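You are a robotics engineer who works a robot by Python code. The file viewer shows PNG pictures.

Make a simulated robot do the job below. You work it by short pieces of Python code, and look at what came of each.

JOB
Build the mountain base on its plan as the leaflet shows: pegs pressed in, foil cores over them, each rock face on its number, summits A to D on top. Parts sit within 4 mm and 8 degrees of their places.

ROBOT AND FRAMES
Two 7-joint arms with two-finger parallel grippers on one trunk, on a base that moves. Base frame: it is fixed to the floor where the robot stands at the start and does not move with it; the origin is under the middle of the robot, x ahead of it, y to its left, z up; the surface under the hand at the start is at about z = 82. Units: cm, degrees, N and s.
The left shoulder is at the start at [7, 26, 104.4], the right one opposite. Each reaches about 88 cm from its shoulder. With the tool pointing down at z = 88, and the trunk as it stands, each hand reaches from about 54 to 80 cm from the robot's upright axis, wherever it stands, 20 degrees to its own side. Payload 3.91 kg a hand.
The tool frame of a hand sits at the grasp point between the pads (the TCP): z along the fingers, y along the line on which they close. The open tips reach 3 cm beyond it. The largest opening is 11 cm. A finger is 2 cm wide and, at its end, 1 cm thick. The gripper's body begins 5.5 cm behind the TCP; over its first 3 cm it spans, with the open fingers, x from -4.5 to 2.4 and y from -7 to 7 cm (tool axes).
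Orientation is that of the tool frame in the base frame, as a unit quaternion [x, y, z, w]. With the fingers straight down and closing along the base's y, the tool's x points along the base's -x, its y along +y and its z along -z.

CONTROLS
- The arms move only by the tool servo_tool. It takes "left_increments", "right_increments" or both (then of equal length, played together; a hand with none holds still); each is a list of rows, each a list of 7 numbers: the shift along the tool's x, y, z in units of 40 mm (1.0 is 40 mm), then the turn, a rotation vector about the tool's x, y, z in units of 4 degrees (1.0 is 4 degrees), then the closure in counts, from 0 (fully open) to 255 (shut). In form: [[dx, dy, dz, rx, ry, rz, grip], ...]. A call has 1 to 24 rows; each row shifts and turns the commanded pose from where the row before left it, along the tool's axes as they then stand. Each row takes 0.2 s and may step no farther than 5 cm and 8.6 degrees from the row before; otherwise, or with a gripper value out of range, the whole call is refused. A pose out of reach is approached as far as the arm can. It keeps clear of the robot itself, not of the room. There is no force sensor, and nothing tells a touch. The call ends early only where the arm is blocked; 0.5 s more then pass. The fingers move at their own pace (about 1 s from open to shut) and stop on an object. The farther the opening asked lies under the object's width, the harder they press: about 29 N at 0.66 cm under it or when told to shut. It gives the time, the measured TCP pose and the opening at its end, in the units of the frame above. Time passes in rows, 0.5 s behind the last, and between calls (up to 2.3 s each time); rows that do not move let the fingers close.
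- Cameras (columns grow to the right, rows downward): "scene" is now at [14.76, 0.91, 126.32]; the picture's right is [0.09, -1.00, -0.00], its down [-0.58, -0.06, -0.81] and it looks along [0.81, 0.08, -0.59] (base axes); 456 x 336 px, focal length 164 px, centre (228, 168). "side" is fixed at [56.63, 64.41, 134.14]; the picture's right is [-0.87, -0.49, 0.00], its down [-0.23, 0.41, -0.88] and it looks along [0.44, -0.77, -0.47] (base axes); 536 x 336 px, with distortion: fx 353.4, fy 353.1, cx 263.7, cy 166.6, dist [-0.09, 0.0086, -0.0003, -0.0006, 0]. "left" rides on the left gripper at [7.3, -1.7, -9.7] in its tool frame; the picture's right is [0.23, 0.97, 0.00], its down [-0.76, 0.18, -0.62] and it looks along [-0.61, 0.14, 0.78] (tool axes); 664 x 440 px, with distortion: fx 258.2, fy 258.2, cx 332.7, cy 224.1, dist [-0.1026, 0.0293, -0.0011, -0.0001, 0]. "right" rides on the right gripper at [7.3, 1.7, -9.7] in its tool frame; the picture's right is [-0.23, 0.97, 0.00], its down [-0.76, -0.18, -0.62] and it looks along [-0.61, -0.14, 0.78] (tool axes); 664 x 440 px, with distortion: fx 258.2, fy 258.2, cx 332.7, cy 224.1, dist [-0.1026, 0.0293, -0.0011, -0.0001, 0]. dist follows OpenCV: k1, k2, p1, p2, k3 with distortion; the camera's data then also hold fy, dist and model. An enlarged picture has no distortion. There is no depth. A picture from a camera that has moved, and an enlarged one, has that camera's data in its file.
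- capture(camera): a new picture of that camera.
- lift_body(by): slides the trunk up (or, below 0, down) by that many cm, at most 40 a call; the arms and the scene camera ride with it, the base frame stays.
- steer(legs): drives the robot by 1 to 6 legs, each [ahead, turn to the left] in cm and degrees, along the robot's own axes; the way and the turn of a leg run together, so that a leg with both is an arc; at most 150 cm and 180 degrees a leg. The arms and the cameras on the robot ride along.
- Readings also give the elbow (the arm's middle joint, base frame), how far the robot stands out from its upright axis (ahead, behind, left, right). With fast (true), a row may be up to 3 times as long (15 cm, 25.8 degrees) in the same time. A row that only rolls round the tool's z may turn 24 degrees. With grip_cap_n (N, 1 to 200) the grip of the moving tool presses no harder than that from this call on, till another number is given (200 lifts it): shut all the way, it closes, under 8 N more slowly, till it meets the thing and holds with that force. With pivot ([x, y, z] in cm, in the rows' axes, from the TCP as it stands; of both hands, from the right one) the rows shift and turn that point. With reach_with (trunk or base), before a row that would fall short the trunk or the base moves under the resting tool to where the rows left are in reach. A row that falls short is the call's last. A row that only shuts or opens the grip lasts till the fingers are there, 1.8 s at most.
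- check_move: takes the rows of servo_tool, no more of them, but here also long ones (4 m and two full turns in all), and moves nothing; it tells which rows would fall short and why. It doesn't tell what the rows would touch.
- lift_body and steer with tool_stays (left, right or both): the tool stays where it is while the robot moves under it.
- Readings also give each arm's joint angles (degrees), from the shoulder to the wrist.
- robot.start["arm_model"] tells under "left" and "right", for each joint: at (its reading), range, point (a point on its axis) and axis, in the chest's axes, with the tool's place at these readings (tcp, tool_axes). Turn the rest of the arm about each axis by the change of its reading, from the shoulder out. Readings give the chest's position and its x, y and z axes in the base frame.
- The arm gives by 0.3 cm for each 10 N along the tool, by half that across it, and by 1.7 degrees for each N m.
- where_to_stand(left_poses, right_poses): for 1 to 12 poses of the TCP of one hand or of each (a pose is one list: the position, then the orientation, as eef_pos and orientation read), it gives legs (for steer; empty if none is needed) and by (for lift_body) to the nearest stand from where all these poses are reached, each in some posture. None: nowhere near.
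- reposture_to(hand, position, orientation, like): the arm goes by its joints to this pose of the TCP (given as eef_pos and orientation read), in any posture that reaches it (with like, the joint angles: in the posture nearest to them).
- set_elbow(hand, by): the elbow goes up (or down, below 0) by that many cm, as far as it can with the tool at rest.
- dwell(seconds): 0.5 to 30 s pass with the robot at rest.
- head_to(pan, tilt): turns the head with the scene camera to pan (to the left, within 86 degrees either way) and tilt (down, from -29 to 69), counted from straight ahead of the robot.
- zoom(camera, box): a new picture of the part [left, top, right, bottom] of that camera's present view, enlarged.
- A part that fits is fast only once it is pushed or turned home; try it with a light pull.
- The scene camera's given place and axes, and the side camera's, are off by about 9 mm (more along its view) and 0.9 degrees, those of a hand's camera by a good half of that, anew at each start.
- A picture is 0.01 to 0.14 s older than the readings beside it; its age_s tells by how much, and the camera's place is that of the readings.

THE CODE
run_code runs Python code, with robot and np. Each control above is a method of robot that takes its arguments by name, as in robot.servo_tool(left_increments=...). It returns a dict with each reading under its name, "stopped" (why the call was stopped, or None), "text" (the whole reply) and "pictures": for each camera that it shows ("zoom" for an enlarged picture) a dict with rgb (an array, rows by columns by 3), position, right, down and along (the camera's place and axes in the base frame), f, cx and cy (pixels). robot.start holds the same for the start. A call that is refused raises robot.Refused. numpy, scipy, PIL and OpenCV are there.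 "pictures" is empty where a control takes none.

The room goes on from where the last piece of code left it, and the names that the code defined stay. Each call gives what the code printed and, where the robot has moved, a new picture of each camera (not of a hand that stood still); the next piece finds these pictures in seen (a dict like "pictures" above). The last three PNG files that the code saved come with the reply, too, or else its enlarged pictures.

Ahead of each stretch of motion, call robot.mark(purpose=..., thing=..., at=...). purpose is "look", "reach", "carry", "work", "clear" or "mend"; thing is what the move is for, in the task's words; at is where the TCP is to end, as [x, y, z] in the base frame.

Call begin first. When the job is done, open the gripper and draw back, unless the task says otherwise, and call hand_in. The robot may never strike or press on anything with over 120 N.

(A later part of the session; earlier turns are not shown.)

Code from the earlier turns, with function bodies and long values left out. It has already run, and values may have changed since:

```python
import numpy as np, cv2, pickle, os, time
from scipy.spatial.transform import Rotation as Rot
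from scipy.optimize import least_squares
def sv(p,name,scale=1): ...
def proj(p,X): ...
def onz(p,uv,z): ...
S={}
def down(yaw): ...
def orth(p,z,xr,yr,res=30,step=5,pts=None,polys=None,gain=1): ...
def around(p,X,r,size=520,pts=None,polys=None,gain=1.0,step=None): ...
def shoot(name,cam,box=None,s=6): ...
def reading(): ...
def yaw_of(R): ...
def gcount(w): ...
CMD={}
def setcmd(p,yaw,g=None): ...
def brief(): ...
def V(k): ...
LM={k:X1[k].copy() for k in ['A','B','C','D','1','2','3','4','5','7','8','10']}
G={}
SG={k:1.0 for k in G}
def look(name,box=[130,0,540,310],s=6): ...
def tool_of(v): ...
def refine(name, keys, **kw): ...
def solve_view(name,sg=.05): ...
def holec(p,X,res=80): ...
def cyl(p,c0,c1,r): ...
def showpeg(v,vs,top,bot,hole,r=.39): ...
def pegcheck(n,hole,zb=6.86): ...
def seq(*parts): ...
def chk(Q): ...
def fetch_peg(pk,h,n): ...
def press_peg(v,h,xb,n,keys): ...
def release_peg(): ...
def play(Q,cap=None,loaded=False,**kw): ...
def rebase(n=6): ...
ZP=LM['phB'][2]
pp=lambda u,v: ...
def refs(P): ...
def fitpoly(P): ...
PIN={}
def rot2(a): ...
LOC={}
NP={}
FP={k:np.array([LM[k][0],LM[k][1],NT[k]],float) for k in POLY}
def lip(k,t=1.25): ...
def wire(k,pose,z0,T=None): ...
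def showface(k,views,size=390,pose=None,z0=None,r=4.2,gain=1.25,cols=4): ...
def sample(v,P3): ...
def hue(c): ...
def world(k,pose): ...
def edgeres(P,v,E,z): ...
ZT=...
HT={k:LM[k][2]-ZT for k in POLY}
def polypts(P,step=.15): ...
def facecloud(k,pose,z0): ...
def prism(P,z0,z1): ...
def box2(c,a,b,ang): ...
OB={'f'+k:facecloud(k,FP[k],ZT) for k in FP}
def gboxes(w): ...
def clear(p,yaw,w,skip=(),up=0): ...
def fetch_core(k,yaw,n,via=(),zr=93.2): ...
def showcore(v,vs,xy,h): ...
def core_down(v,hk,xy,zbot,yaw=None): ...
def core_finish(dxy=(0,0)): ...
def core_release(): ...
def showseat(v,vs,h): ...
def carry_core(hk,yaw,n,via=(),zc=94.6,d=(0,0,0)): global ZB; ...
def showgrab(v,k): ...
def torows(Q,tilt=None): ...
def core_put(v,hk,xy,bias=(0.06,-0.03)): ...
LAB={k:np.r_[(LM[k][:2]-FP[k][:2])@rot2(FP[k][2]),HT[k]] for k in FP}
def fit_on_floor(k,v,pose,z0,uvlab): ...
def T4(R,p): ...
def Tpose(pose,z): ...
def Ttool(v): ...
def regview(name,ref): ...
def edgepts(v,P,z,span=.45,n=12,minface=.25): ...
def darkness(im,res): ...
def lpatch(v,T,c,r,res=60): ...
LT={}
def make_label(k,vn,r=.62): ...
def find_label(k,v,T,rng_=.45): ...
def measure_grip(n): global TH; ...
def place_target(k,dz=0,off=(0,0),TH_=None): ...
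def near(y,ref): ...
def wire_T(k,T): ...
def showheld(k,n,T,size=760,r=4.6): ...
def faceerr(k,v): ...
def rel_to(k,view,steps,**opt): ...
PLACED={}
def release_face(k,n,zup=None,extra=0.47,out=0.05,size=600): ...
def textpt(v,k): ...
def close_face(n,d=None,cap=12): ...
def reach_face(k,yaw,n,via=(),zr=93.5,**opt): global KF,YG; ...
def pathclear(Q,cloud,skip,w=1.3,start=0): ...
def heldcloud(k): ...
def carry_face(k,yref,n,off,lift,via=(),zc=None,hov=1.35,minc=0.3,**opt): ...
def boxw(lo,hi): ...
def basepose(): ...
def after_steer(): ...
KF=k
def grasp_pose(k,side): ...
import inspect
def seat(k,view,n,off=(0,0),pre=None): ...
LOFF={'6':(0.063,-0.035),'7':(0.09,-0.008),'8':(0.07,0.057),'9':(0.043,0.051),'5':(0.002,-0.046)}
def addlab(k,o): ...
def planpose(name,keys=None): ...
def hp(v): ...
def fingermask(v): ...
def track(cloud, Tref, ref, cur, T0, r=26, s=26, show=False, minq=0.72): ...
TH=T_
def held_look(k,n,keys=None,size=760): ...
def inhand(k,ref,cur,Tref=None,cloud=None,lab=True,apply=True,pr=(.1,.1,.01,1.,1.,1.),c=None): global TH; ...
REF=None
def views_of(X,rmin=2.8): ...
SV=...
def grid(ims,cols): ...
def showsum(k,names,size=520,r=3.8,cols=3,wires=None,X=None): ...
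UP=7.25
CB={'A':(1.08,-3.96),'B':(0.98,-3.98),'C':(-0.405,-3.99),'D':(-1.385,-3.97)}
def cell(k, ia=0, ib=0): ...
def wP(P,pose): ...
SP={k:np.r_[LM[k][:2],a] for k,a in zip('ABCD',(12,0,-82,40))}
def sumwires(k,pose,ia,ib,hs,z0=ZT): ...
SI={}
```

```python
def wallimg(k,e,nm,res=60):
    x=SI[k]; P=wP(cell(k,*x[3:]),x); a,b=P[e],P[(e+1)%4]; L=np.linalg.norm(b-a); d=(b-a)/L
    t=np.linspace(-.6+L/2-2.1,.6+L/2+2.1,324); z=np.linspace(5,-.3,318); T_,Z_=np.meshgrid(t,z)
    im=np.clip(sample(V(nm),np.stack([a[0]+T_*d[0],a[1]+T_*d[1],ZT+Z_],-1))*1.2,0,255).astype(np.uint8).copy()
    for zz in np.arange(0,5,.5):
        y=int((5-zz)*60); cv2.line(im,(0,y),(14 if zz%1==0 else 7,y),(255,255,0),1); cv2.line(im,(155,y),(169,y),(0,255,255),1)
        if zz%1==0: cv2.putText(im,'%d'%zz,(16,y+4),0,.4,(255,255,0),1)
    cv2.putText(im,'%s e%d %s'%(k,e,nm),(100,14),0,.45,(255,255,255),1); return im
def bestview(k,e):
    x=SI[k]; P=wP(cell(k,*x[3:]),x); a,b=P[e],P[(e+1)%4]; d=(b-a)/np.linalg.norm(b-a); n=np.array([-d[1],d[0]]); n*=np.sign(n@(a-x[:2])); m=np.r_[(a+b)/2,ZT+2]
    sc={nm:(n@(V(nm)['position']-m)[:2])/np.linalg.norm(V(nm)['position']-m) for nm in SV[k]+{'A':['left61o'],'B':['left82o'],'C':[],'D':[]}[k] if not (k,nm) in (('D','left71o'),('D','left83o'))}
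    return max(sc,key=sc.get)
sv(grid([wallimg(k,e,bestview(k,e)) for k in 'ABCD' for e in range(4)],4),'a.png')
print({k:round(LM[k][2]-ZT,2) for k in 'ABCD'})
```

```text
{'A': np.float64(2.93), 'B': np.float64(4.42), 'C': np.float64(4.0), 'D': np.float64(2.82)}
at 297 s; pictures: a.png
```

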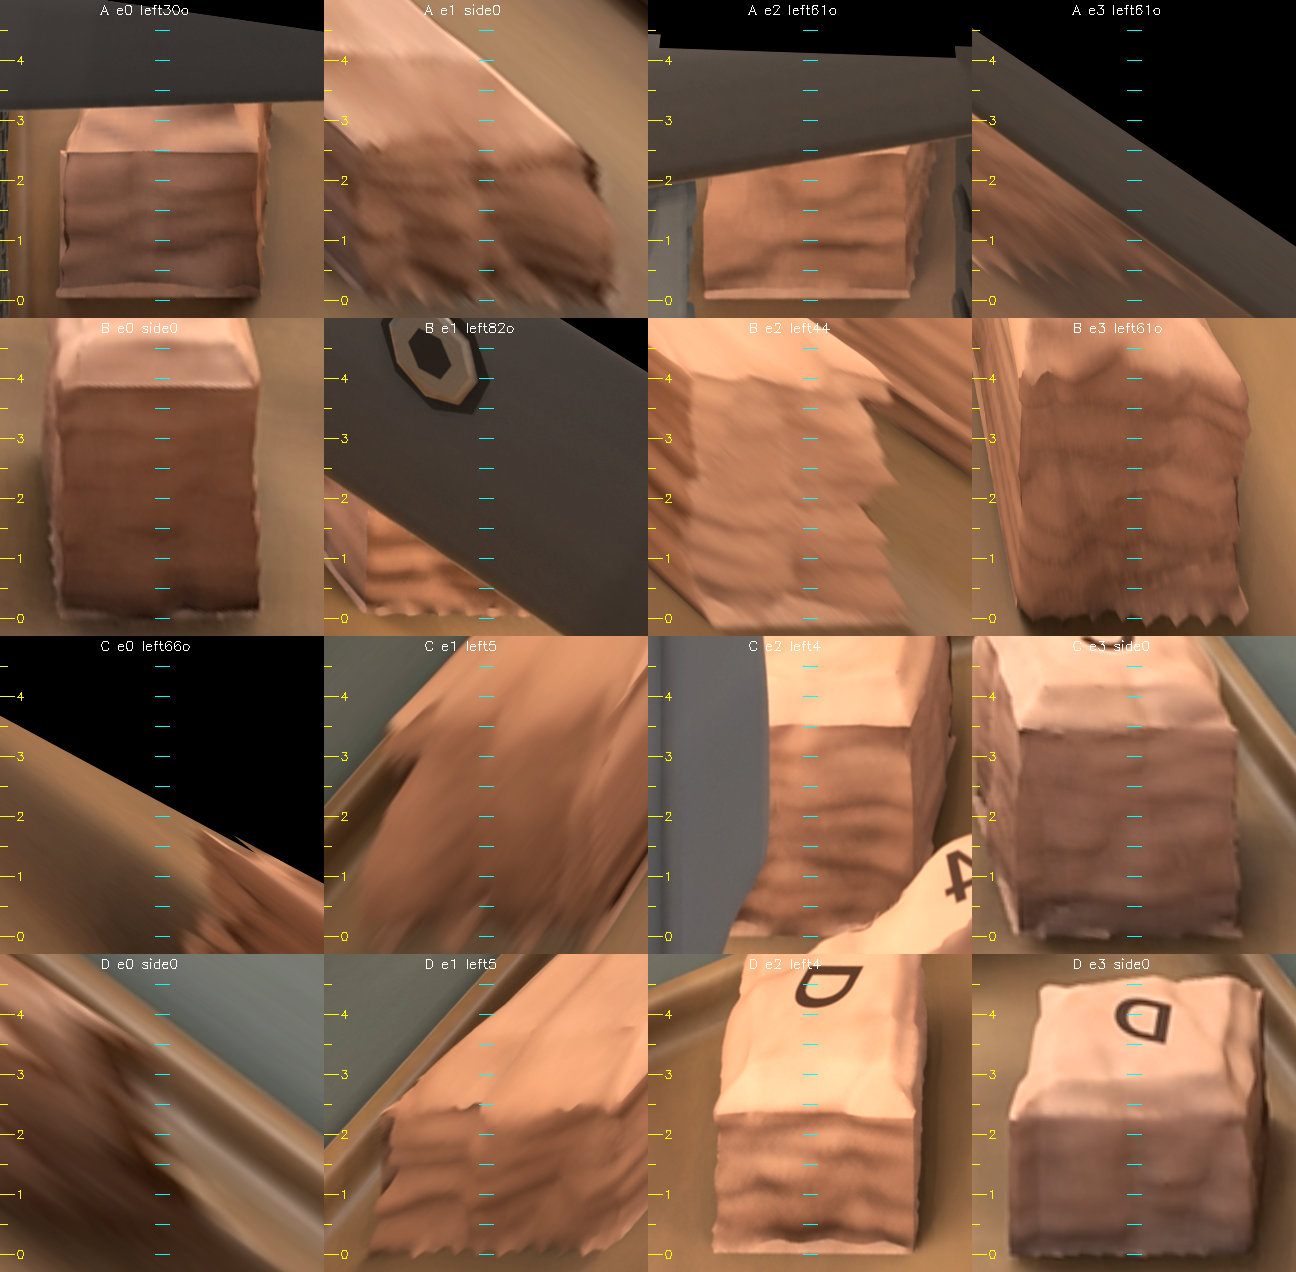

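```python
ZS=87.08; HS={'A':2.45,'B':3.9,'C':3.47,'D':2.33}
for k in PLACED:
    OB['f'+k]=facecloud(k,np.r_[PIN[k]+np.array(LOFF[k]),NP[k]],ZP); OB['f'+k][:,2]=np.minimum(OB['f'+k][:,2],ZP+HT[k]); OB.pop('pin'+k,None)
    U=wP(lip(k),np.r_[PIN[k]+np.array(LOFF[k]),NP[k]]); a,b=np.meshgrid(np.linspace(0,1,45),np.linspace(0,1,12)); a=a.ravel()[:,None]; b=b.ravel()[:,None]
    q=(U[0]*(1-a)+U[1]*a)*(1-b)+(U[3]*(1-a)+U[2]*a)*b; OB['f'+k]=np.vstack([OB['f'+k],np.c_[q,np.full(len(q),ZP+HT[k])]])
def sumcloud(k,pose=np.zeros(3),z0=0):
    pts=[]
    for z,i in [(z,0) for z in np.linspace(0,HS[k],int(HS[k]/.15)+1)]+[(HS[k]+.5*t,.55*t) for t in (.25,.5,.75,1)]+[(HT[k],i) for i in np.arange(.7,1.7,.15)]:
        q=wP(polypts(cell(k,.1+i,.05+i)),pose); pts.append(np.c_[q,np.full(len(q),z0+z)])
    return np.vstack(pts)
for k,vn in zip('ABCD',('left51o','left61o','left82o','left66o')):
    FP[k]=SI[k][:3].copy(); LOC[k]=cell(k,.1,.05); HT[k]=LM[k][2]-ZT; NP[k]=UP; PIN[k]=LM['ph'+k][:2].copy(); OB['s'+k]=sumcloud(k,FP[k],ZT)
    vn={'A':'left3','B':'left4','C':'left82o','D':'left66o'}[k]; v_=V(vn); T=Tpose(FP[k],ZT)
    d=darkness(lpatch(v_,T,np.r_[0,0,HT[k]],1.3),60); n_,lab,st,cen=cv2.connectedComponentsWithStats((d>.25).astype(np.uint8)); c0=(len(d)-1)//2
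    i=min([i for i in range(1,n_) if st[i,4]>300],key=lambda i:np.hypot(*(cen[i]-c0))); m=(lab==i).astype(np.uint8); R_=54; cut=lambda a:a[c0-R_:c0+R_+1,c0-R_:c0+R_+1]
    LT[k]=(cut(d),cut(cv2.dilate(m,np.ones((11,11)))).astype(np.float32)); LAB[k]=np.r_[0,0,HT[k]]
    bb=(np.array([st[i,0]+(st[i,2]-1)/2,st[i,1]+(st[i,3]-1)/2])-c0)/60
    O=[];D_=[];N_=[]
    for nm in set(SV[k]+[o[0] for o in views_of(LM[k]) if o[1]<36]):
        v2=V(nm)
        try: uv,q=find_label(k,v2,T)
        except Exception: continue
        if uv is not None and q>.93: X=onz(v2,uv,LM[k][2])[0]; O.append(v2['position']); D_.append((X-v2['position'])/np.linalg.norm(X-v2['position'])); N_.append(nm)
    s=least_squares(lambda X:np.concatenate([np.cross(X-o,d_) for o,d_ in zip(O,D_)])/.03,LM[k],loss='cauchy')
    print(k,'glyph box centre (right,down)',bb.round(2),'size',(st[i,2:4]/60).round(2),'tri in part frame',((s.x-T[:3,3])@T[:3,:3]).round(3),{n:round(float(np.linalg.norm(np.cross(s.x-o,d_))),2) for n,o,d_ in zip(N_,O,D_)})
sv(np.hstack([(np.clip(LT[k][0],0,1)*255).astype(np.uint8) for k in 'ABCD']).repeat(2,0).repeat(2,1)[...,None].repeat(3,2),'a.png')
```

```text
A glyph box centre (right,down) [-0.02 -0.04] size [0.97 1.  ] tri in part frame [-0.005  0.002  2.925] {'left2': 0.01, 'left51o': 0.01, 'left3': 0.01, 'side0': 0.01, 'left51g': 0.05}
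B glyph box centre (right,down) [-0.02  0.01] size [0.88 1.  ] tri in part frame [ 0.004 -0.024  4.391] {'left61o': 0.03, 'left4': 0.02, 'left39g': 0.01, 'left25o': 0.07, 'left44': 0.05, 'left56o': 0.03, 'left39o': 0.01, 'left61g': 0.01, 'side0': 0.0}
C glyph box centre (right,down) [ 0.06 -0.01] size [0.93 1.03] tri in part frame [-0.001 -0.009  4.007] {'left4': 0.01, 'left83o': 0.01, 'left83g': 0.01, 'left66o': 0.05, 'left71o': 0.02, 'left5': 0.01, 'left82o': 0.01, 'left71g': 0.02, 'side0': 0.01}
D glyph box centre (right,down) [0.06 0.  ] size [0.9  1.02] tri in part frame [-0.034  0.012  2.834] {'left4': 0.01, 'left51a': 0.13, 'left83o': 0.01, 'left66g': 0.02, 'left82o': 0.02, 'left5': 0.0, 'left66o': 0.02, 'side0': 0.02}
at 297 s; pictures: a.png
```

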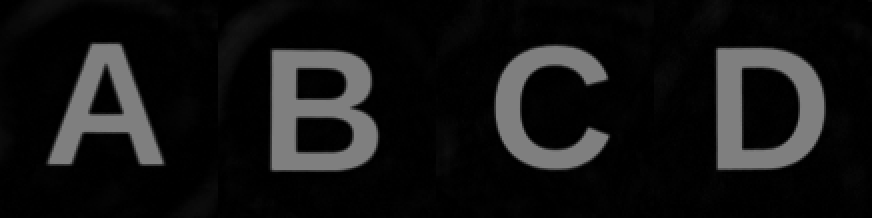

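```python
for k,o in zip('ABCD',([-0.005,0.002,2.925],[0.004,-0.024,4.391],[-0.001,-0.009,4.007],[-0.034,0.012,2.834])): LAB[k]=np.array(o)
GA={'A':-180,'D':-180,'B':np.degrees(np.arctan2(CB['B'][1],CB['B'][0])),'C':np.degrees(np.arctan2(CB['C'][1],CB['C'][0]))}
GW={k:(abs(CB[k][1])-.1 if k in 'AD' else 3.66*abs(CB[k][1])/np.hypot(*CB[k])-.2) for k in 'ABCD'}
def sumgrip(k,pose,z0,ox,dep):
    y=pose[2]+GA[k]; return np.r_[pose[:2]+rot2(y)@[-ox,0],z0+HS[k]-dep+3],y
def clear_all(p,yaw,w,names):
    R=down(yaw); res={}
    for k in names:
        L=(OB[k]-p)@R; res[k]=min(np.linalg.norm(np.maximum(np.maximum(lo-L,L-hi),0),axis=1).min() for lo,hi in gboxes(w))
    return ' '.join('%s %.2f'%(k,d) for k,d in sorted(res.items(),key=lambda t:t[1])[:4])
near_=[k for k in OB if k[0] in 'fpc']
for k in 'AD':
    for dep in (0.65,0.8):
        for ox in (0,0.1,0.2,0.3):
            p,y=sumgrip(k,np.r_[PIN[k],UP],ZS,ox,dep); print(k,dep,ox,'|',clear_all(p,y,GW[k],near_),'| open',clear_all(p,y,GW[k]+.6,near_))
for k in 'BC':
    p,y=sumgrip(k,np.r_[PIN[k],UP],ZS,0,0.7); print(k,GW[k],y,clear_all(p,y,GW[k]+.6,near_))
print(GW)
```

```text
A 0.65 0 | f2 0.10 f9 0.36 f10 0.47 f1 0.55 | open f2 0.03 f9 0.44 f10 0.47 pegB 0.67
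A 0.65 0.1 | f2 0.19 f9 0.27 f10 0.47 f1 0.62 | open f2 0.12 f9 0.36 f10 0.47 pegB 0.67
A 0.65 0.2 | f9 0.17 f2 0.29 f10 0.47 f1 0.70 | open f2 0.22 f9 0.30 f10 0.47 pegB 0.67
A 0.65 0.3 | f9 0.09 f2 0.39 f10 0.47 f1 0.79 | open f9 0.23 f2 0.32 f10 0.47 pegB 0.67
A 0.8 0 | f2 0.10 f10 0.32 f9 0.36 f1 0.46 | open f2 0.03 f10 0.32 f9 0.43 pegB 0.55
A 0.8 0.1 | f2 0.19 f9 0.26 f10 0.32 f1 0.55 | open f2 0.12 f10 0.32 f9 0.36 pegB 0.54
A 0.8 0.2 | f9 0.16 f2 0.29 f10 0.32 f1 0.64 | open f2 0.22 f9 0.29 f10 0.32 pegB 0.54
A 0.8 0.3 | f9 0.06 f10 0.32 f2 0.39 f1 0.74 | open f9 0.22 f2 0.32 f10 0.32 pegB 0.54
D 0.65 0 | f3 0.17 f6 0.22 f4 0.27 f5 0.45 | open f3 0.14 f6 0.34 f4 0.44 f5 0.45
D 0.65 0.1 | f6 0.12 f3 0.27 f4 0.36 f5 0.45 | open f3 0.24 f6 0.28 f5 0.45 f4 0.50
D 0.65 0.2 | f6 0.02 f3 0.37 f4 0.45 f5 0.45 | open f6 0.22 f3 0.34 f5 0.45 pegC 0.54
D 0.65 0.3 | f6 0.00 f5 0.45 f3 0.47 f4 0.54 | open f6 0.16 f3 0.44 f5 0.45 pegC 0.54
D 0.8 0 | f3 0.17 f6 0.22 f4 0.22 f5 0.30 | open f3 0.14 f5 0.30 f6 0.34 f4 0.42
D 0.8 0.1 | f6 0.12 f3 0.27 f5 0.30 f4 0.32 | open f3 0.24 f6 0.28 f5 0.30 pegC 0.42
D 0.8 0.2 | f6 0.02 f5 0.30 f3 0.37 f4 0.42 | open f6 0.22 f5 0.30 f3 0.34 pegC 0.42
D 0.8 0.3 | f6 0.00 f5 0.30 f3 0.47 f4 0.52 | open f6 0.16 f5 0.30 pegC 0.42 f3 0.44
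B 3.353850681171568 -68.91717264610226 f8 0.46 f3 0.82 f2 0.98 f9 1.63
C 3.4412899398953605 -88.54588638229191 f3 0.26 f7 0.63 f2 0.84 f8 1.32
{'A': 3.86, 'B': np.float64(3.353850681171568), 'C': np.float64(3.4412899398953605), 'D': 3.87}
at 297 s; pictures: none, as the robot has not moved
```

```python
GO={'A':(0.17,0.72),'D':(0.03,0.7),'B':(0,0.78),'C':(0,0.66)}
def showsum2(k,names,T,size=600,r=4.2):
    w=lambda P,z:np.c_[np.vstack([P,P[:1]]),np.full(5,z)]@T[:3,:3].T+T[:3,3]; ims=[]
    for vn in names:
        v_=V(vn); pl=[(proj(v_,w(LOC[k],0)),(0,255,0)),(proj(v_,w(LOC[k],HS[k])),(0,255,255))]
        ims.append(around(v_,T[:3,:3]@[0,0,HS[k]*.6]+T[:3,3],r,size,polys=pl,gain=1.15))
    return np.hstack(ims)
def look_sum(k,n):
    name='left%do'%n; v=look(name,[100,0,560,300]); T=Tpose(FP[k],ZT); uv,q=find_label(k,v,T)
    LM['S'+k]=T[:3,:3]@LAB[k]+T[:3,3]; G['S'+k,name]=uv; SG['S'+k,name]=1.0; v=solve_view(name)
    p,y=sumgrip(k,FP[k],ZT,*GO[k]); pt,Rt=tool_of(v); E=edgepts(v,wP(LOC[k],FP[k]),ZT,span=.3); r=edgeres(wP(LOC[k],FP[k]),v,E,ZT); i=np.array([e[0] for e in E])
    print('want-minus-tcp',p-pt,'tool axes',(p-pt)@Rt,'yaw',y,yaw_of(Rt),'ncc %.2f'%q,'edges',{int(j):round(float(np.median(r[i==j])),2) for j in set(i)})
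    sv(showsum2(k,[name],T),'a.png'); return p-pt
def reach_sum(k,n,via=(),zr=92.5,**opt):
    global KF
    p,y=sumgrip(k,FP[k],ZT,*GO[k]); KF=k; rebase()
    robot.mark(purpose='reach',thing='summit '+k,at=[float(x) for x in p])
    Q=seq(('go',list(via)+[(p[0],p[1],zr,y,gcount(GW[k]+1.2)),tuple(p+[0,0,.08])],dict(r=1.2,vend=0.5,**opt)))
    assert pathclear(Q,None,['s'+k],w=GW[k]+1.2)>0.8
    play(chk(Q)); return look_sum(k,n)
print(sumgrip('A',FP['A'],ZT,*GO['A']))
dd=reach_sum('A',88,via=[(91,-19,95.0,-125)])
```

```text
(array([65.385,  8.909, 87.243]), np.float64(-167.89025955506668))
clearance 2.2 1.8 1.8 1.8 2.2 3.1 3.3 - - - - - - 3.9 3.7 3.5 3.4 - - - - - -
23 rows ok
t 302.1 tcp [65.36  8.63 87.29] yaw -167.60 lean [ 0.02 -0.23] cmd-err [-0.025 -0.279 -0.033] w 5.05 q [  81  138 -126  114  -49   -9  -61] elbow [ 49.  15. 129.] chestz 126.97 stopped None
left88o dv [-0.06 -0.02 -0.    0.   -0.01 -0.  ] res {'SA': 0.4}
want-minus-tcp [ 0.09   0.092 -0.108] tool axes [ 0.107 -0.071  0.108] yaw -167.89025955506668 -167.7298147440389 ncc 0.98 edges {1: 0.04}
at 302 s; pictures: scene, left, side, a.png
```

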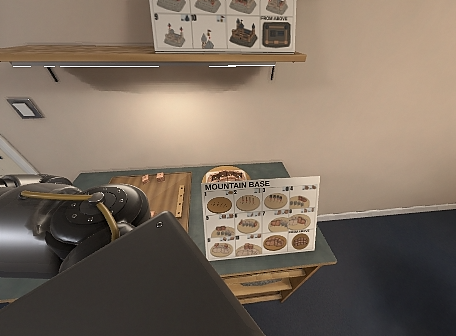

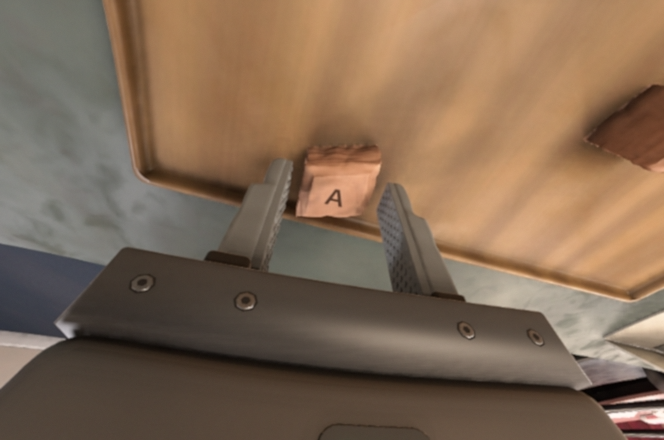

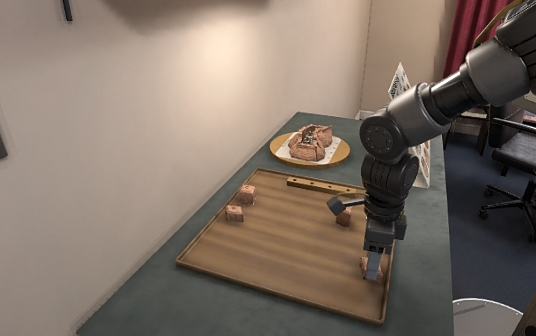

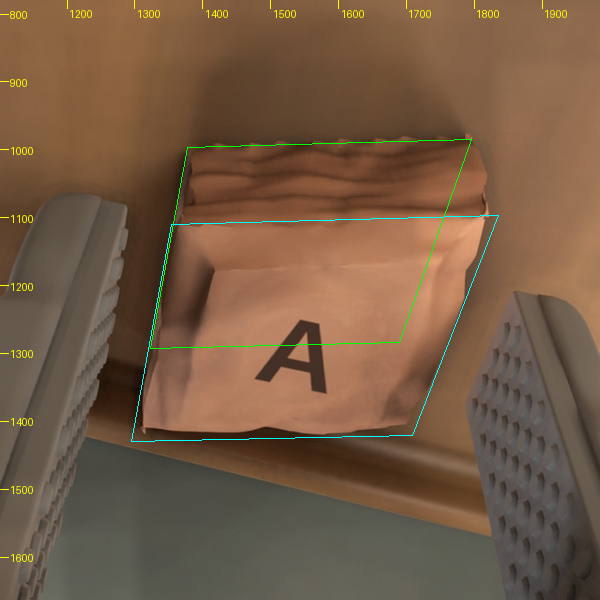

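```python
def close_sum(n,d=None,cap=12):
    global TH,REF
    k=KF
    play(seq(('go',[tuple(CMD['p']+d)]),('grip',255)) if d is not None else seq(('grip',255)),cap=cap)
    name='left%dg'%n; REF='left%do'%n; look(name,[100,0,560,300]); regview(name,REF); v=V(name)
    T=Tpose(FP[k],ZT); uv,q=find_label(k,v,T); X=onz(v,uv,ZT+LAB[k][2])[0]; T2=T.copy(); T2[:2,3]+=X[:2]-LM['S'+k][:2]
    print('moved by closing',T2[:2,3]-T[:2,3],'ncc %.2f'%q); TH=np.linalg.inv(Ttool(v))@T2
    inhand(k,REF,name,cloud=sumcloud(k)); T=Ttool(v)@TH
    print('grip depth %.2f'%(HS[k]-(TH[2,3]-3)),'lean',np.degrees(T[:2,2]).round(2),'yaw vs tool %.2f'%((np.degrees(np.arctan2(T[1,0],T[0,0]))-yaw_of(tool_of(v)[1])+GA[k]+180)%360-180))
    sv(showsum2(k,[name],T),'a.png')
close_sum(88,d=np.array([0.07,0.05,-0.11]))
```

```text
t 303.4 tcp [65.39  8.9  87.2 ] yaw -167.60 lean [ 0.02 -0.23] cmd-err [-0.065 -0.059 -0.013] w 3.77 q [  81  138 -126  114  -49   -9  -61] elbow [ 49.  15. 130.] chestz 126.97 stopped None
regview: few matches
moved by closing [ 0.004 -0.002] ncc 0.99
inhand 236 patches d [-0.01  0.   -0.01  0.06  0.14  0.22] res med 0.15 hole in tool [-0.14  -0.011  4.708] was [-0.125 -0.008  4.702]
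grip depth 0.74 lean [ 0.15 -0.03] yaw vs tool 0.04
at 303 s; pictures: scene, left, side, a.png
```

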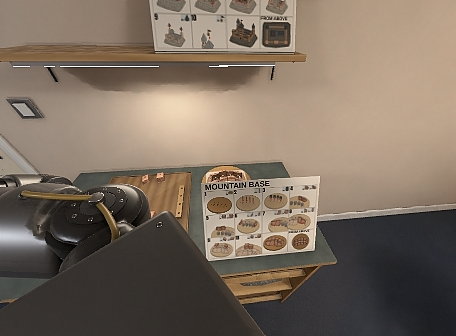

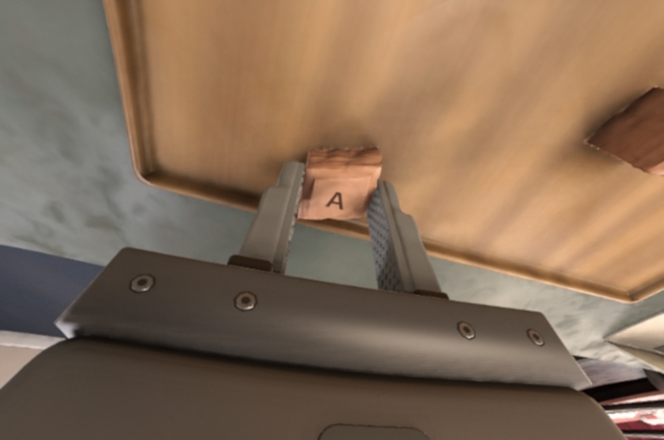

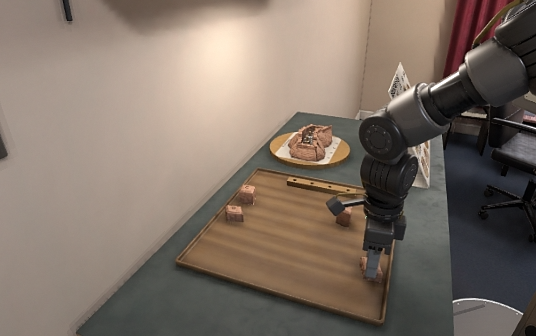

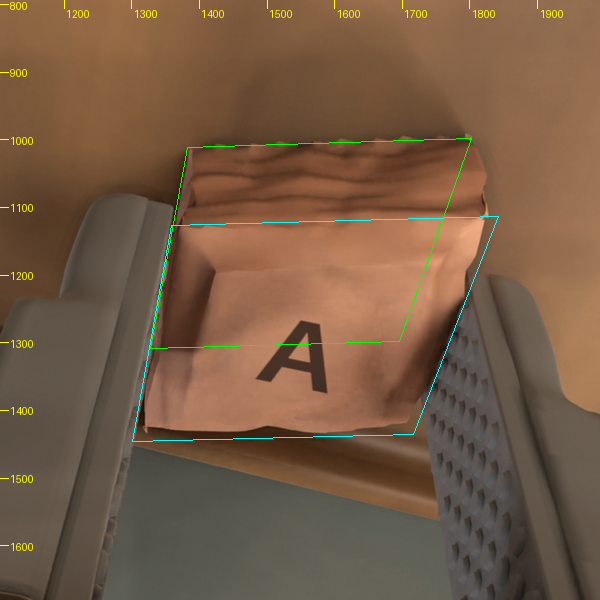

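```python
def place_target(k,dz=0,off=(0,0),TH_=None):
    T=Tpose(np.r_[PIN[k]+rot2(NP[k])@np.array(off,float),NP[k]],(ZS if k in 'ABCD' else ZP)+dz)@np.linalg.inv(TH if TH_ is None else TH_)
    return T[:3,3],yaw_of(T[:3,:3])
def sum_look(k,n,apply=False,size=600):
    name='left%d'%n; look(name,[100,0,560,300]); shoot('side%d'%n,'side',[265,100,355,170]); v=planpose(name)
    Th=inhand(k,REF,name,cloud=sumcloud(k),apply=apply,pr=(.1,.1,.01 if apply else .05,1.,1.,1.))
    T=Ttool(v)@Th; e=np.r_[T[:2,3]-PIN[k],T[2,3]-ZS]; dy=np.degrees(np.arctan2(T[1,0],T[0,0]))-UP
    print('centre-peg',e,'local',(e[:2]@rot2(UP)).round(2),'yaw %.2f'%dy,'lean',np.degrees(T[:2,2]).round(2))
    sv(showsum2(k,[name,'side%d'%n],T,size,r=4.6),'a.png'); return v,e,dy
def carry_sum(k,yref,n,hov,off,lift,zc,via=(),minc=0.3,**opt):
    p=CMD['p']; t,y=place_target(k,hov,off); y=near(y,yref)
    robot.mark(purpose='carry',thing='summit '+k,at=[float(x) for x in place_target(k)[0]])
    o=dict(r=[1.5]+[4]*len(via)+[0.8],w=8.5,acc=1.3,vend=0.5,v=4.0); o.update(opt)
    Q=seq(('go',[(p[0],p[1],lift)]+list(via)+[(t[0],t[1],zc,y),tuple(t)],o))
    assert pathclear(Q,sumcloud(k)@TH[:3,:3].T+TH[:3,3],['s'+k],w=GW[k])>minc
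    play(chk(Q)); return sum_look(k,n,apply=True)
v,e,dy=carry_sum('A',-173,89,2.3,(-0.12,0.45),93.5,95.6,via=[(88,-16,95.3,-171)])
```

```text
clearance - - - - - 2.7 2.6 2.8 3.1 - - - - 3.1 2.2 2.0 0.7:f8 0.6:f9
18 rows ok
t 309.5 tcp [ 97.45 -31.93  94.02] yaw -172.66 lean [ 0.12 -0.11] cmd-err [-0.102  0.123 -0.068] w 3.76 q [  90   66 -106   82  -75    2  -19] elbow [ 84. -14. 127.] chestz 127.24 stopped None
left89 dv [ 0.03  0.03  0.08  0.09  0.14 -0.01] B D MO UN AIN BA SE 6 7 8 9 5 3 4  max 2.5
inhand 189 patches d [ 0.    0.   -0.    0.26 -0.07  0.06] res med 0.22 hole in tool [-0.133 -0.027  4.71 ] was [-0.14  -0.011  4.708]
centre-peg [-0.193  0.456  2.209] local [-0.13  0.48] yaw 0.22 lean [-0.19 -0.23]
at 310 s; pictures: scene, left, side, a.png
```

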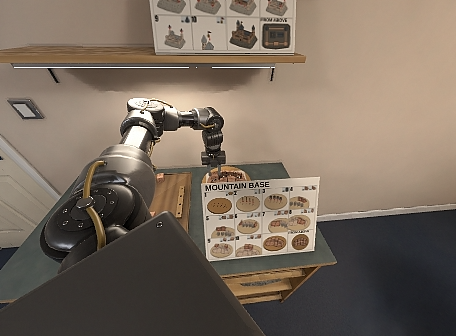

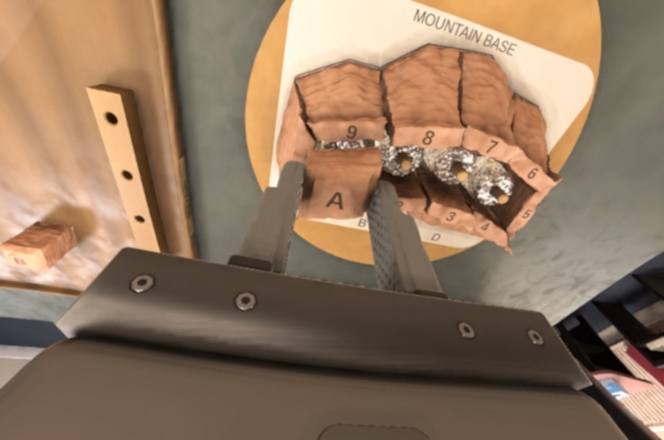

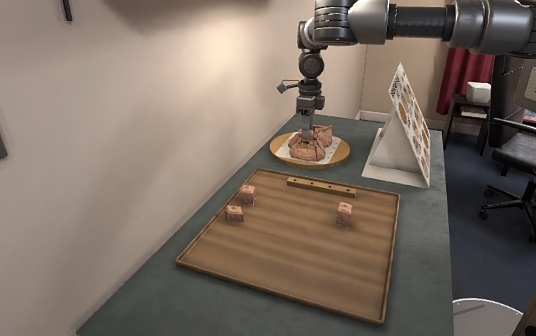

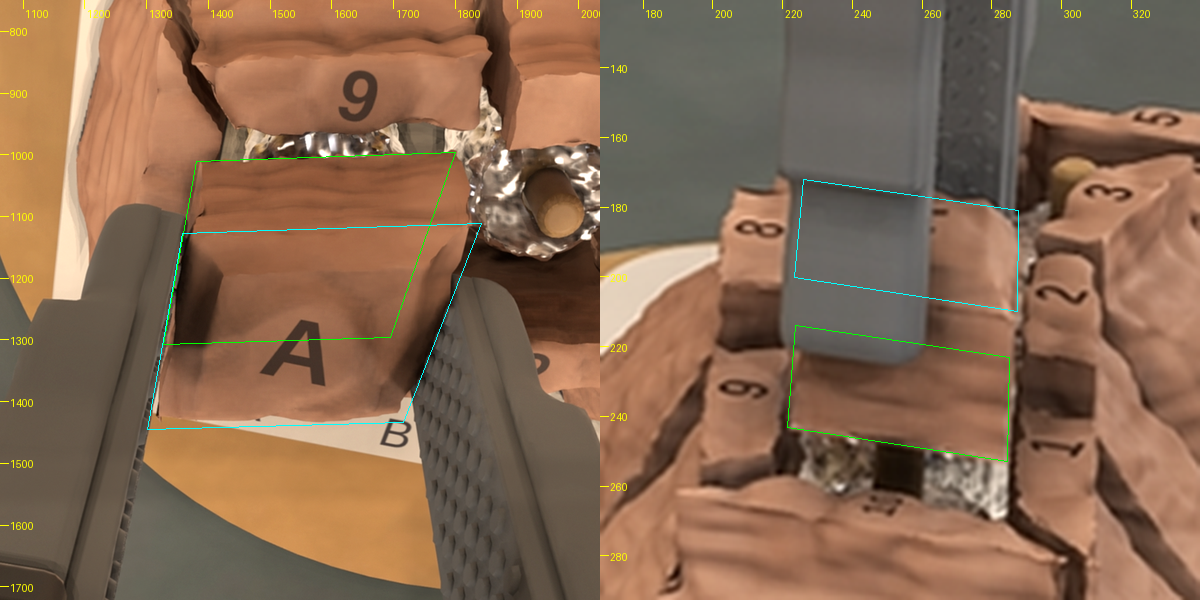

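```python
play(rel_to('A',v,[(2.05,(-0.05,0.15)),(1.95,(-0.01,0.02))],v=0.3,acc=0.2,vend=0.12,r=0.1)); v,e,dy=sum_look('A',90,size=500)
```

```text
t 310.4 tcp [ 97.6  -32.62  93.71] yaw -172.89 lean [ 0.24 -0.21] cmd-err [-0.122 -0.167 -0.119] w 3.76 q [  90   65 -106   82  -74    2  -20] elbow [ 84. -14. 126.] chestz 127.25 stopped None
left90 dv [-0.02  0.   -0.05  0.02  0.09 -0.03] B D MO UN AIN BA SE 6 7 8 9 5 3 4  max 2.3
inhand 191 patches d [-0.01 -0.   -0.02  0.03  0.02  0.03] res med 0.21 hole in tool [-0.145 -0.025  4.732] was [-0.133 -0.027  4.71 ]
centre-peg [-0.094  0.077  1.99 ] local [-0.08  0.09] yaw -0.10 lean [-0.1  -0.33]
at 310 s; pictures: scene, left, side, a.png
```

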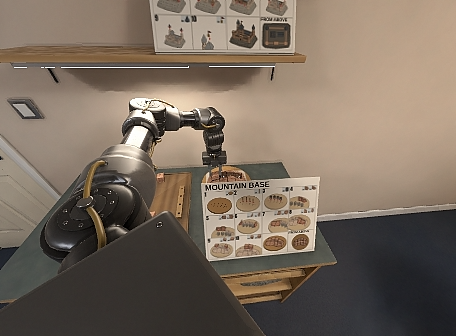

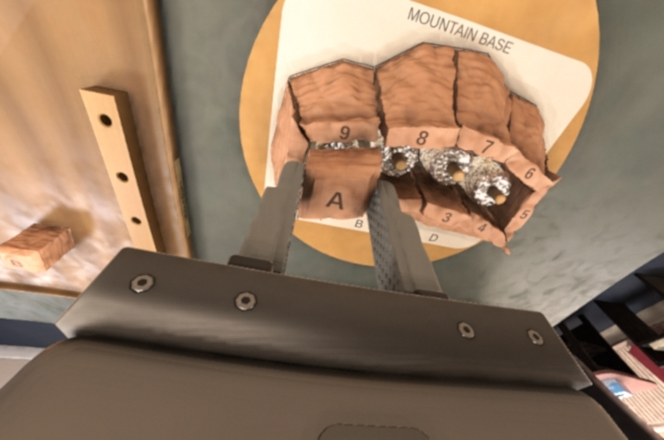

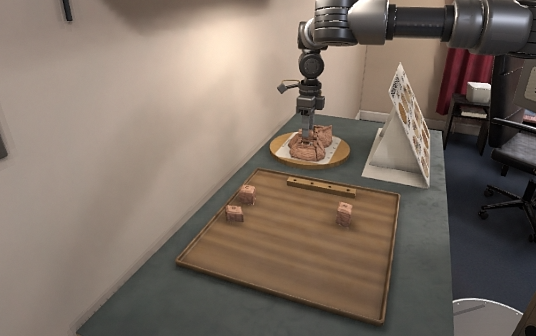

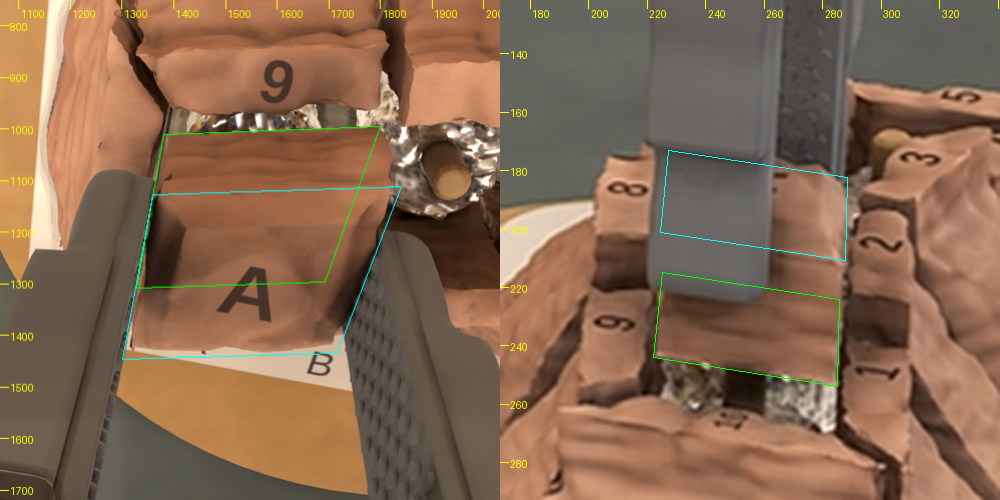

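```python
play(rel_to('A',v,[(1.82,(-0.02,0.03)),(0.8,(-0.02,0.03))],v=0.28,acc=0.15,r=0.05),loaded=True); v,e,dy=sum_look('A',91,size=500)
```

```text
t 311.8 tcp [ 97.61 -32.49  93.2 ] yaw -173.00 lean [ 0.35 -0.09] cmd-err [-0.16  -0.023  0.584] w 3.8 q [  89   65 -106   81  -74    2  -20] elbow [ 84. -14. 126.] chestz 127.31 stopped None
left91 dv [-0.04  0.    0.    0.05 -0.02  0.01] B D MO UN AIN BA SE 7 8 9 5 3 4  max 2.4
inhand 133 patches d [-0.15 -0.03  0.03  0.64 -1.79  0.28] res med 0.58 hole in tool [-0.203 -0.022  4.682] was [-0.133 -0.027  4.71 ]
centre-peg [-0.253  0.063  1.381] local [-0.24  0.09] yaw 0.03 lean [-1.98 -1.31]
at 312 s; pictures: scene, left, side, a.png
```

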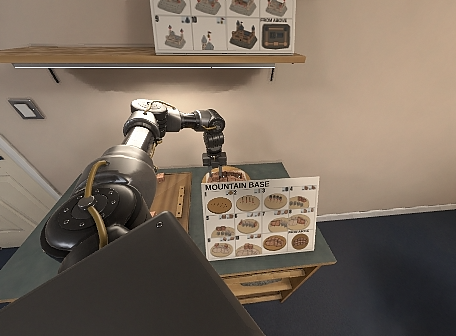

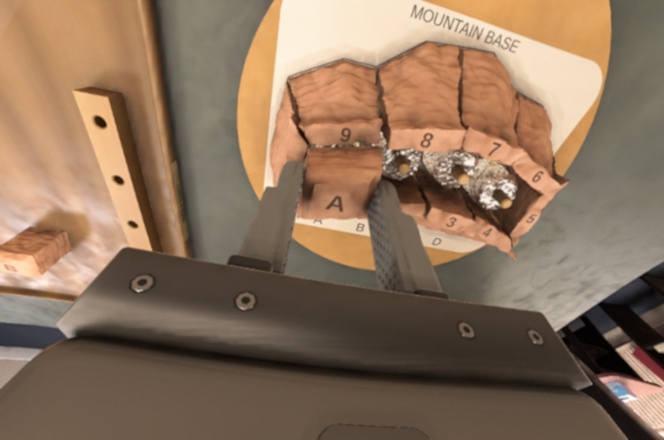

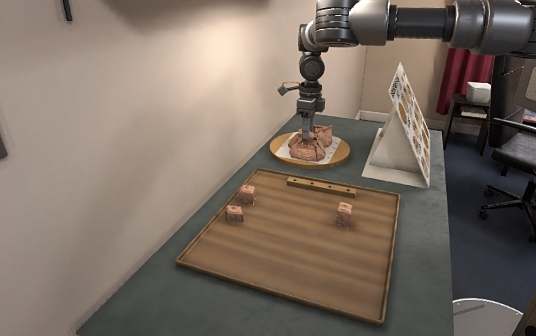

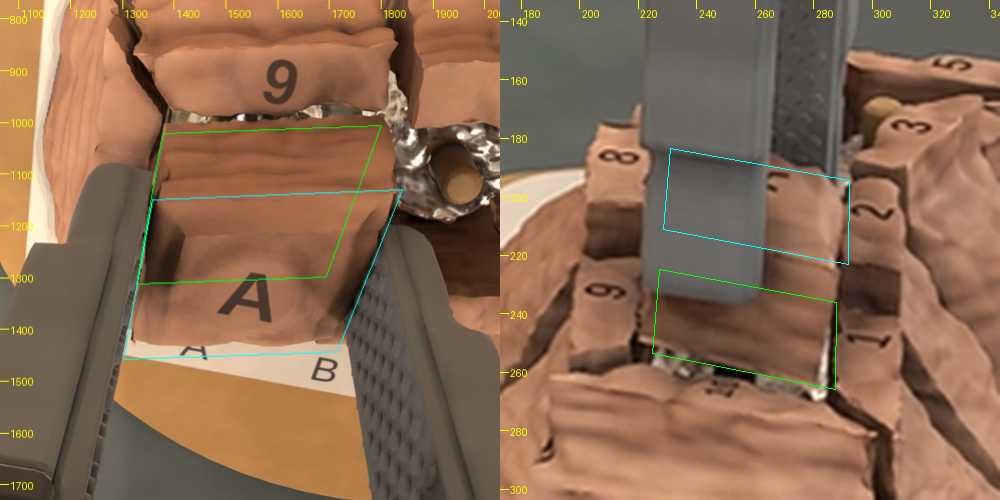

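```python
ims=[]
for n in (90,91):
    sd=V('side%d'%n); im=cv2.resize(sd['rgb'][150:300,180:330],None,fx=5,fy=5,interpolation=cv2.INTER_CUBIC); ims.append(im)
sv(np.hstack(ims),'a.png')
sv(np.hstack([cv2.resize(V('left%d'%n)['rgb'][820:1520,1220:1920],(750,750)) for n in (90,91)]),'b.png')
for n in (89,90,91):
    v_=V('left%d'%n); T=Ttool(v_)@TH; uv,q=find_label('A',v_,T); print(n,uv,q,Ttool(v_)[:3,3], S['left%d'%n]['state']['left_eef_pos'] if 'left_eef_pos' in S['left%d'%n]['state'] else '')
```

```text
89 [1550.657 1321.771] 0.9955839 [ 97.518 -32.042  94.   ] [97.45, -31.93, 94.02]
90 [1550.682 1321.706] 0.995606 [ 97.634 -32.424  93.803] [97.6, -32.62, 93.71]
91 [1550.949 1339.458] 0.94092155 [ 97.519 -32.441  93.144] [97.61, -32.49, 93.2]
at 312 s; pictures: a.png, b.png
```

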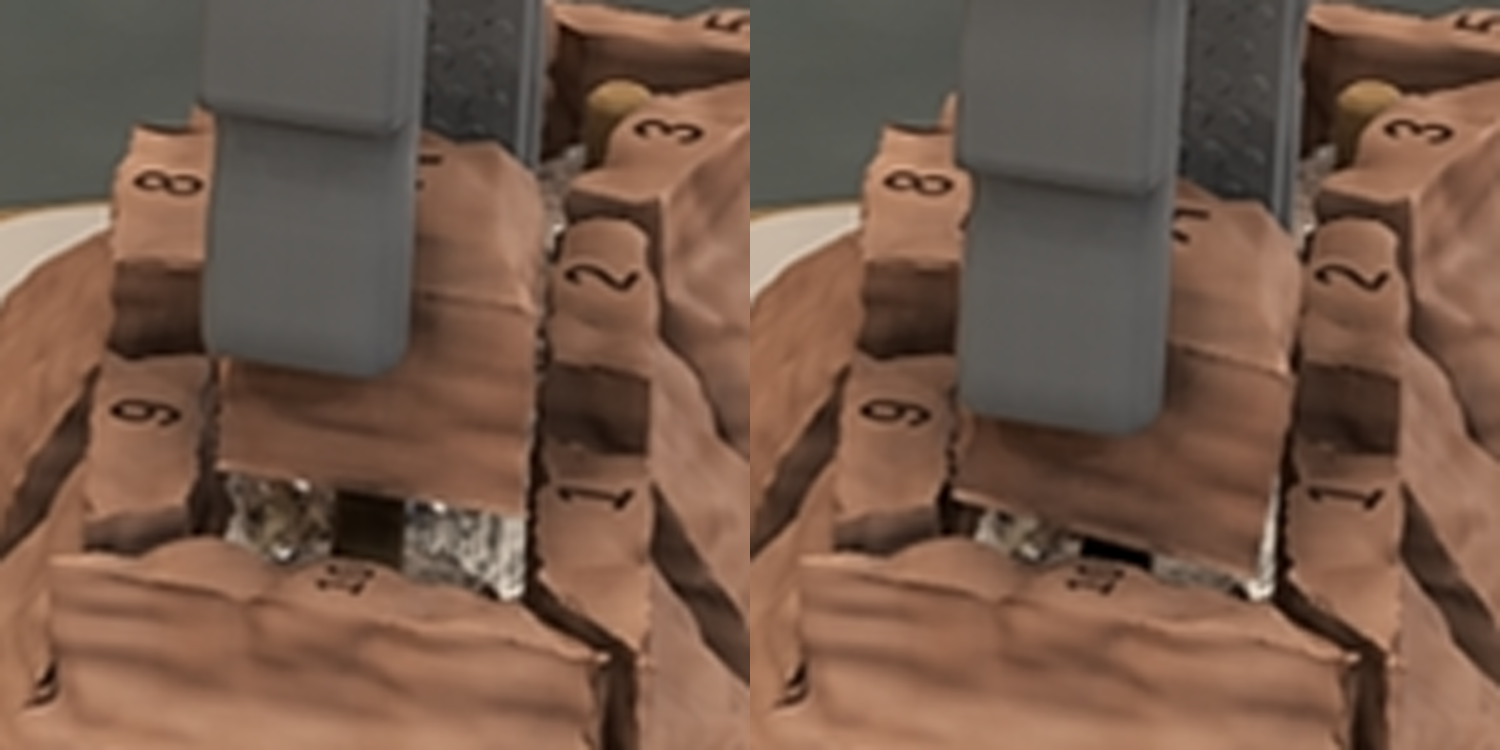

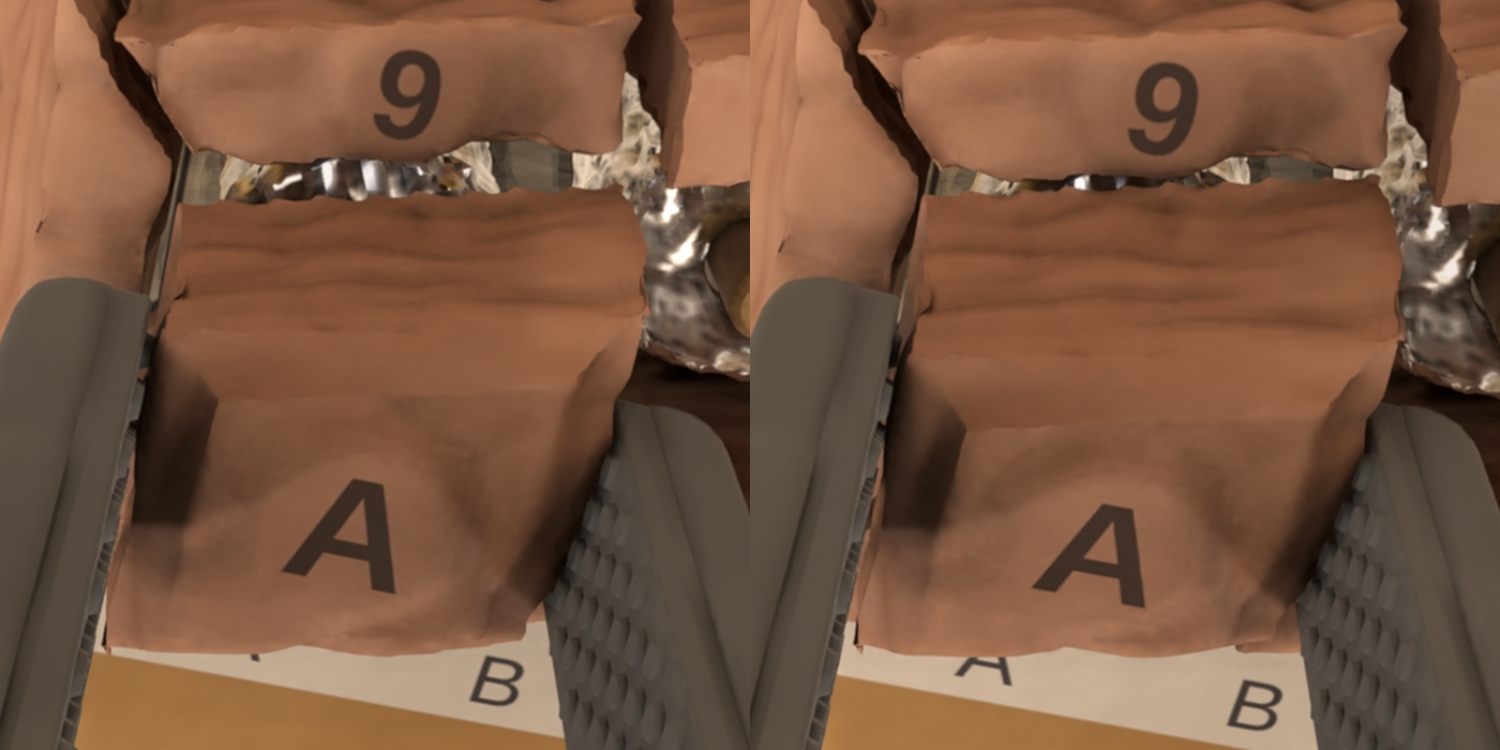

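```python
TH0=TH.copy(); T90=Ttool(V('left90'))@TH0
def rotabout(T,c,rv,t=(0,0,0)):
    D=np.eye(4); D[:3,:3]=Rot.from_rotvec(rv,degrees=True).as_matrix(); D[:3,3]=np.array(c)-D[:3,:3]@c+t; return T@D
for a0 in (-5,-8):
    TH=rotabout(TH0,np.array([0.14,0,2.1]),[0,a0,0],(0,0,0.05))
    for it in range(2): inhand('A','left90','left91',Tref=T90,cloud=sumcloud('A'),pr=(.3,.1,.3,1.,5.,1.),c=np.array([0.14,0,2.1]))
    T=Ttool(V('left91'))@TH; print('lean',np.degrees(T[:2,2]).round(2),'centre-peg',T[:3,3]-np.r_[PIN['A'],ZS],'corners z',(np.c_[LOC['A'],np.zeros(4)]@T[:3,:3].T+T[:3,3])[:,2].round(2))
TH1=TH.copy(); sv(showsum2('A',['left91','side91'],T,700,r=3.6),'a.png')
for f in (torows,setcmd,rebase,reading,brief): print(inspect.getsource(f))
```

```text
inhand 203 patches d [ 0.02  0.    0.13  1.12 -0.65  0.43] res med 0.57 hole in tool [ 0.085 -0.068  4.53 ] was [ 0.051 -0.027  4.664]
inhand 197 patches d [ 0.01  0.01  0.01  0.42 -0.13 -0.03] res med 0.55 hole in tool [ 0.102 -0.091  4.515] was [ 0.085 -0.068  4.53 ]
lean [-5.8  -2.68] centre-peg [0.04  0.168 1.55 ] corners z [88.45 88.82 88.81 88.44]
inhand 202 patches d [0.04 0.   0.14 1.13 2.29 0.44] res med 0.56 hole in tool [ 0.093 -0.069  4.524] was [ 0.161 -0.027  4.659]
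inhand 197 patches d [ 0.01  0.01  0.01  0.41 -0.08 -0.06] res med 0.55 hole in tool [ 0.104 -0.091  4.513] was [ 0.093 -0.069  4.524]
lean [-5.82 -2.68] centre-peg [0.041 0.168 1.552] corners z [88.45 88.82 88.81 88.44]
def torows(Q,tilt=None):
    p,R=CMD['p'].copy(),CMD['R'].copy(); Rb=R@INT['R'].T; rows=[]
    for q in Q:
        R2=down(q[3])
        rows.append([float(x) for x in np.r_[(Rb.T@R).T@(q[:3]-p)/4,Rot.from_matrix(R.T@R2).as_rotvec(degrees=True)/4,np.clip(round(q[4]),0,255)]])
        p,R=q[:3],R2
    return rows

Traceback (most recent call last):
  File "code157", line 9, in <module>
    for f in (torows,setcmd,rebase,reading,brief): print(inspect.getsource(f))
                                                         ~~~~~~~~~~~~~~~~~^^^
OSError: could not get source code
at 312 s; pictures: a.png
```

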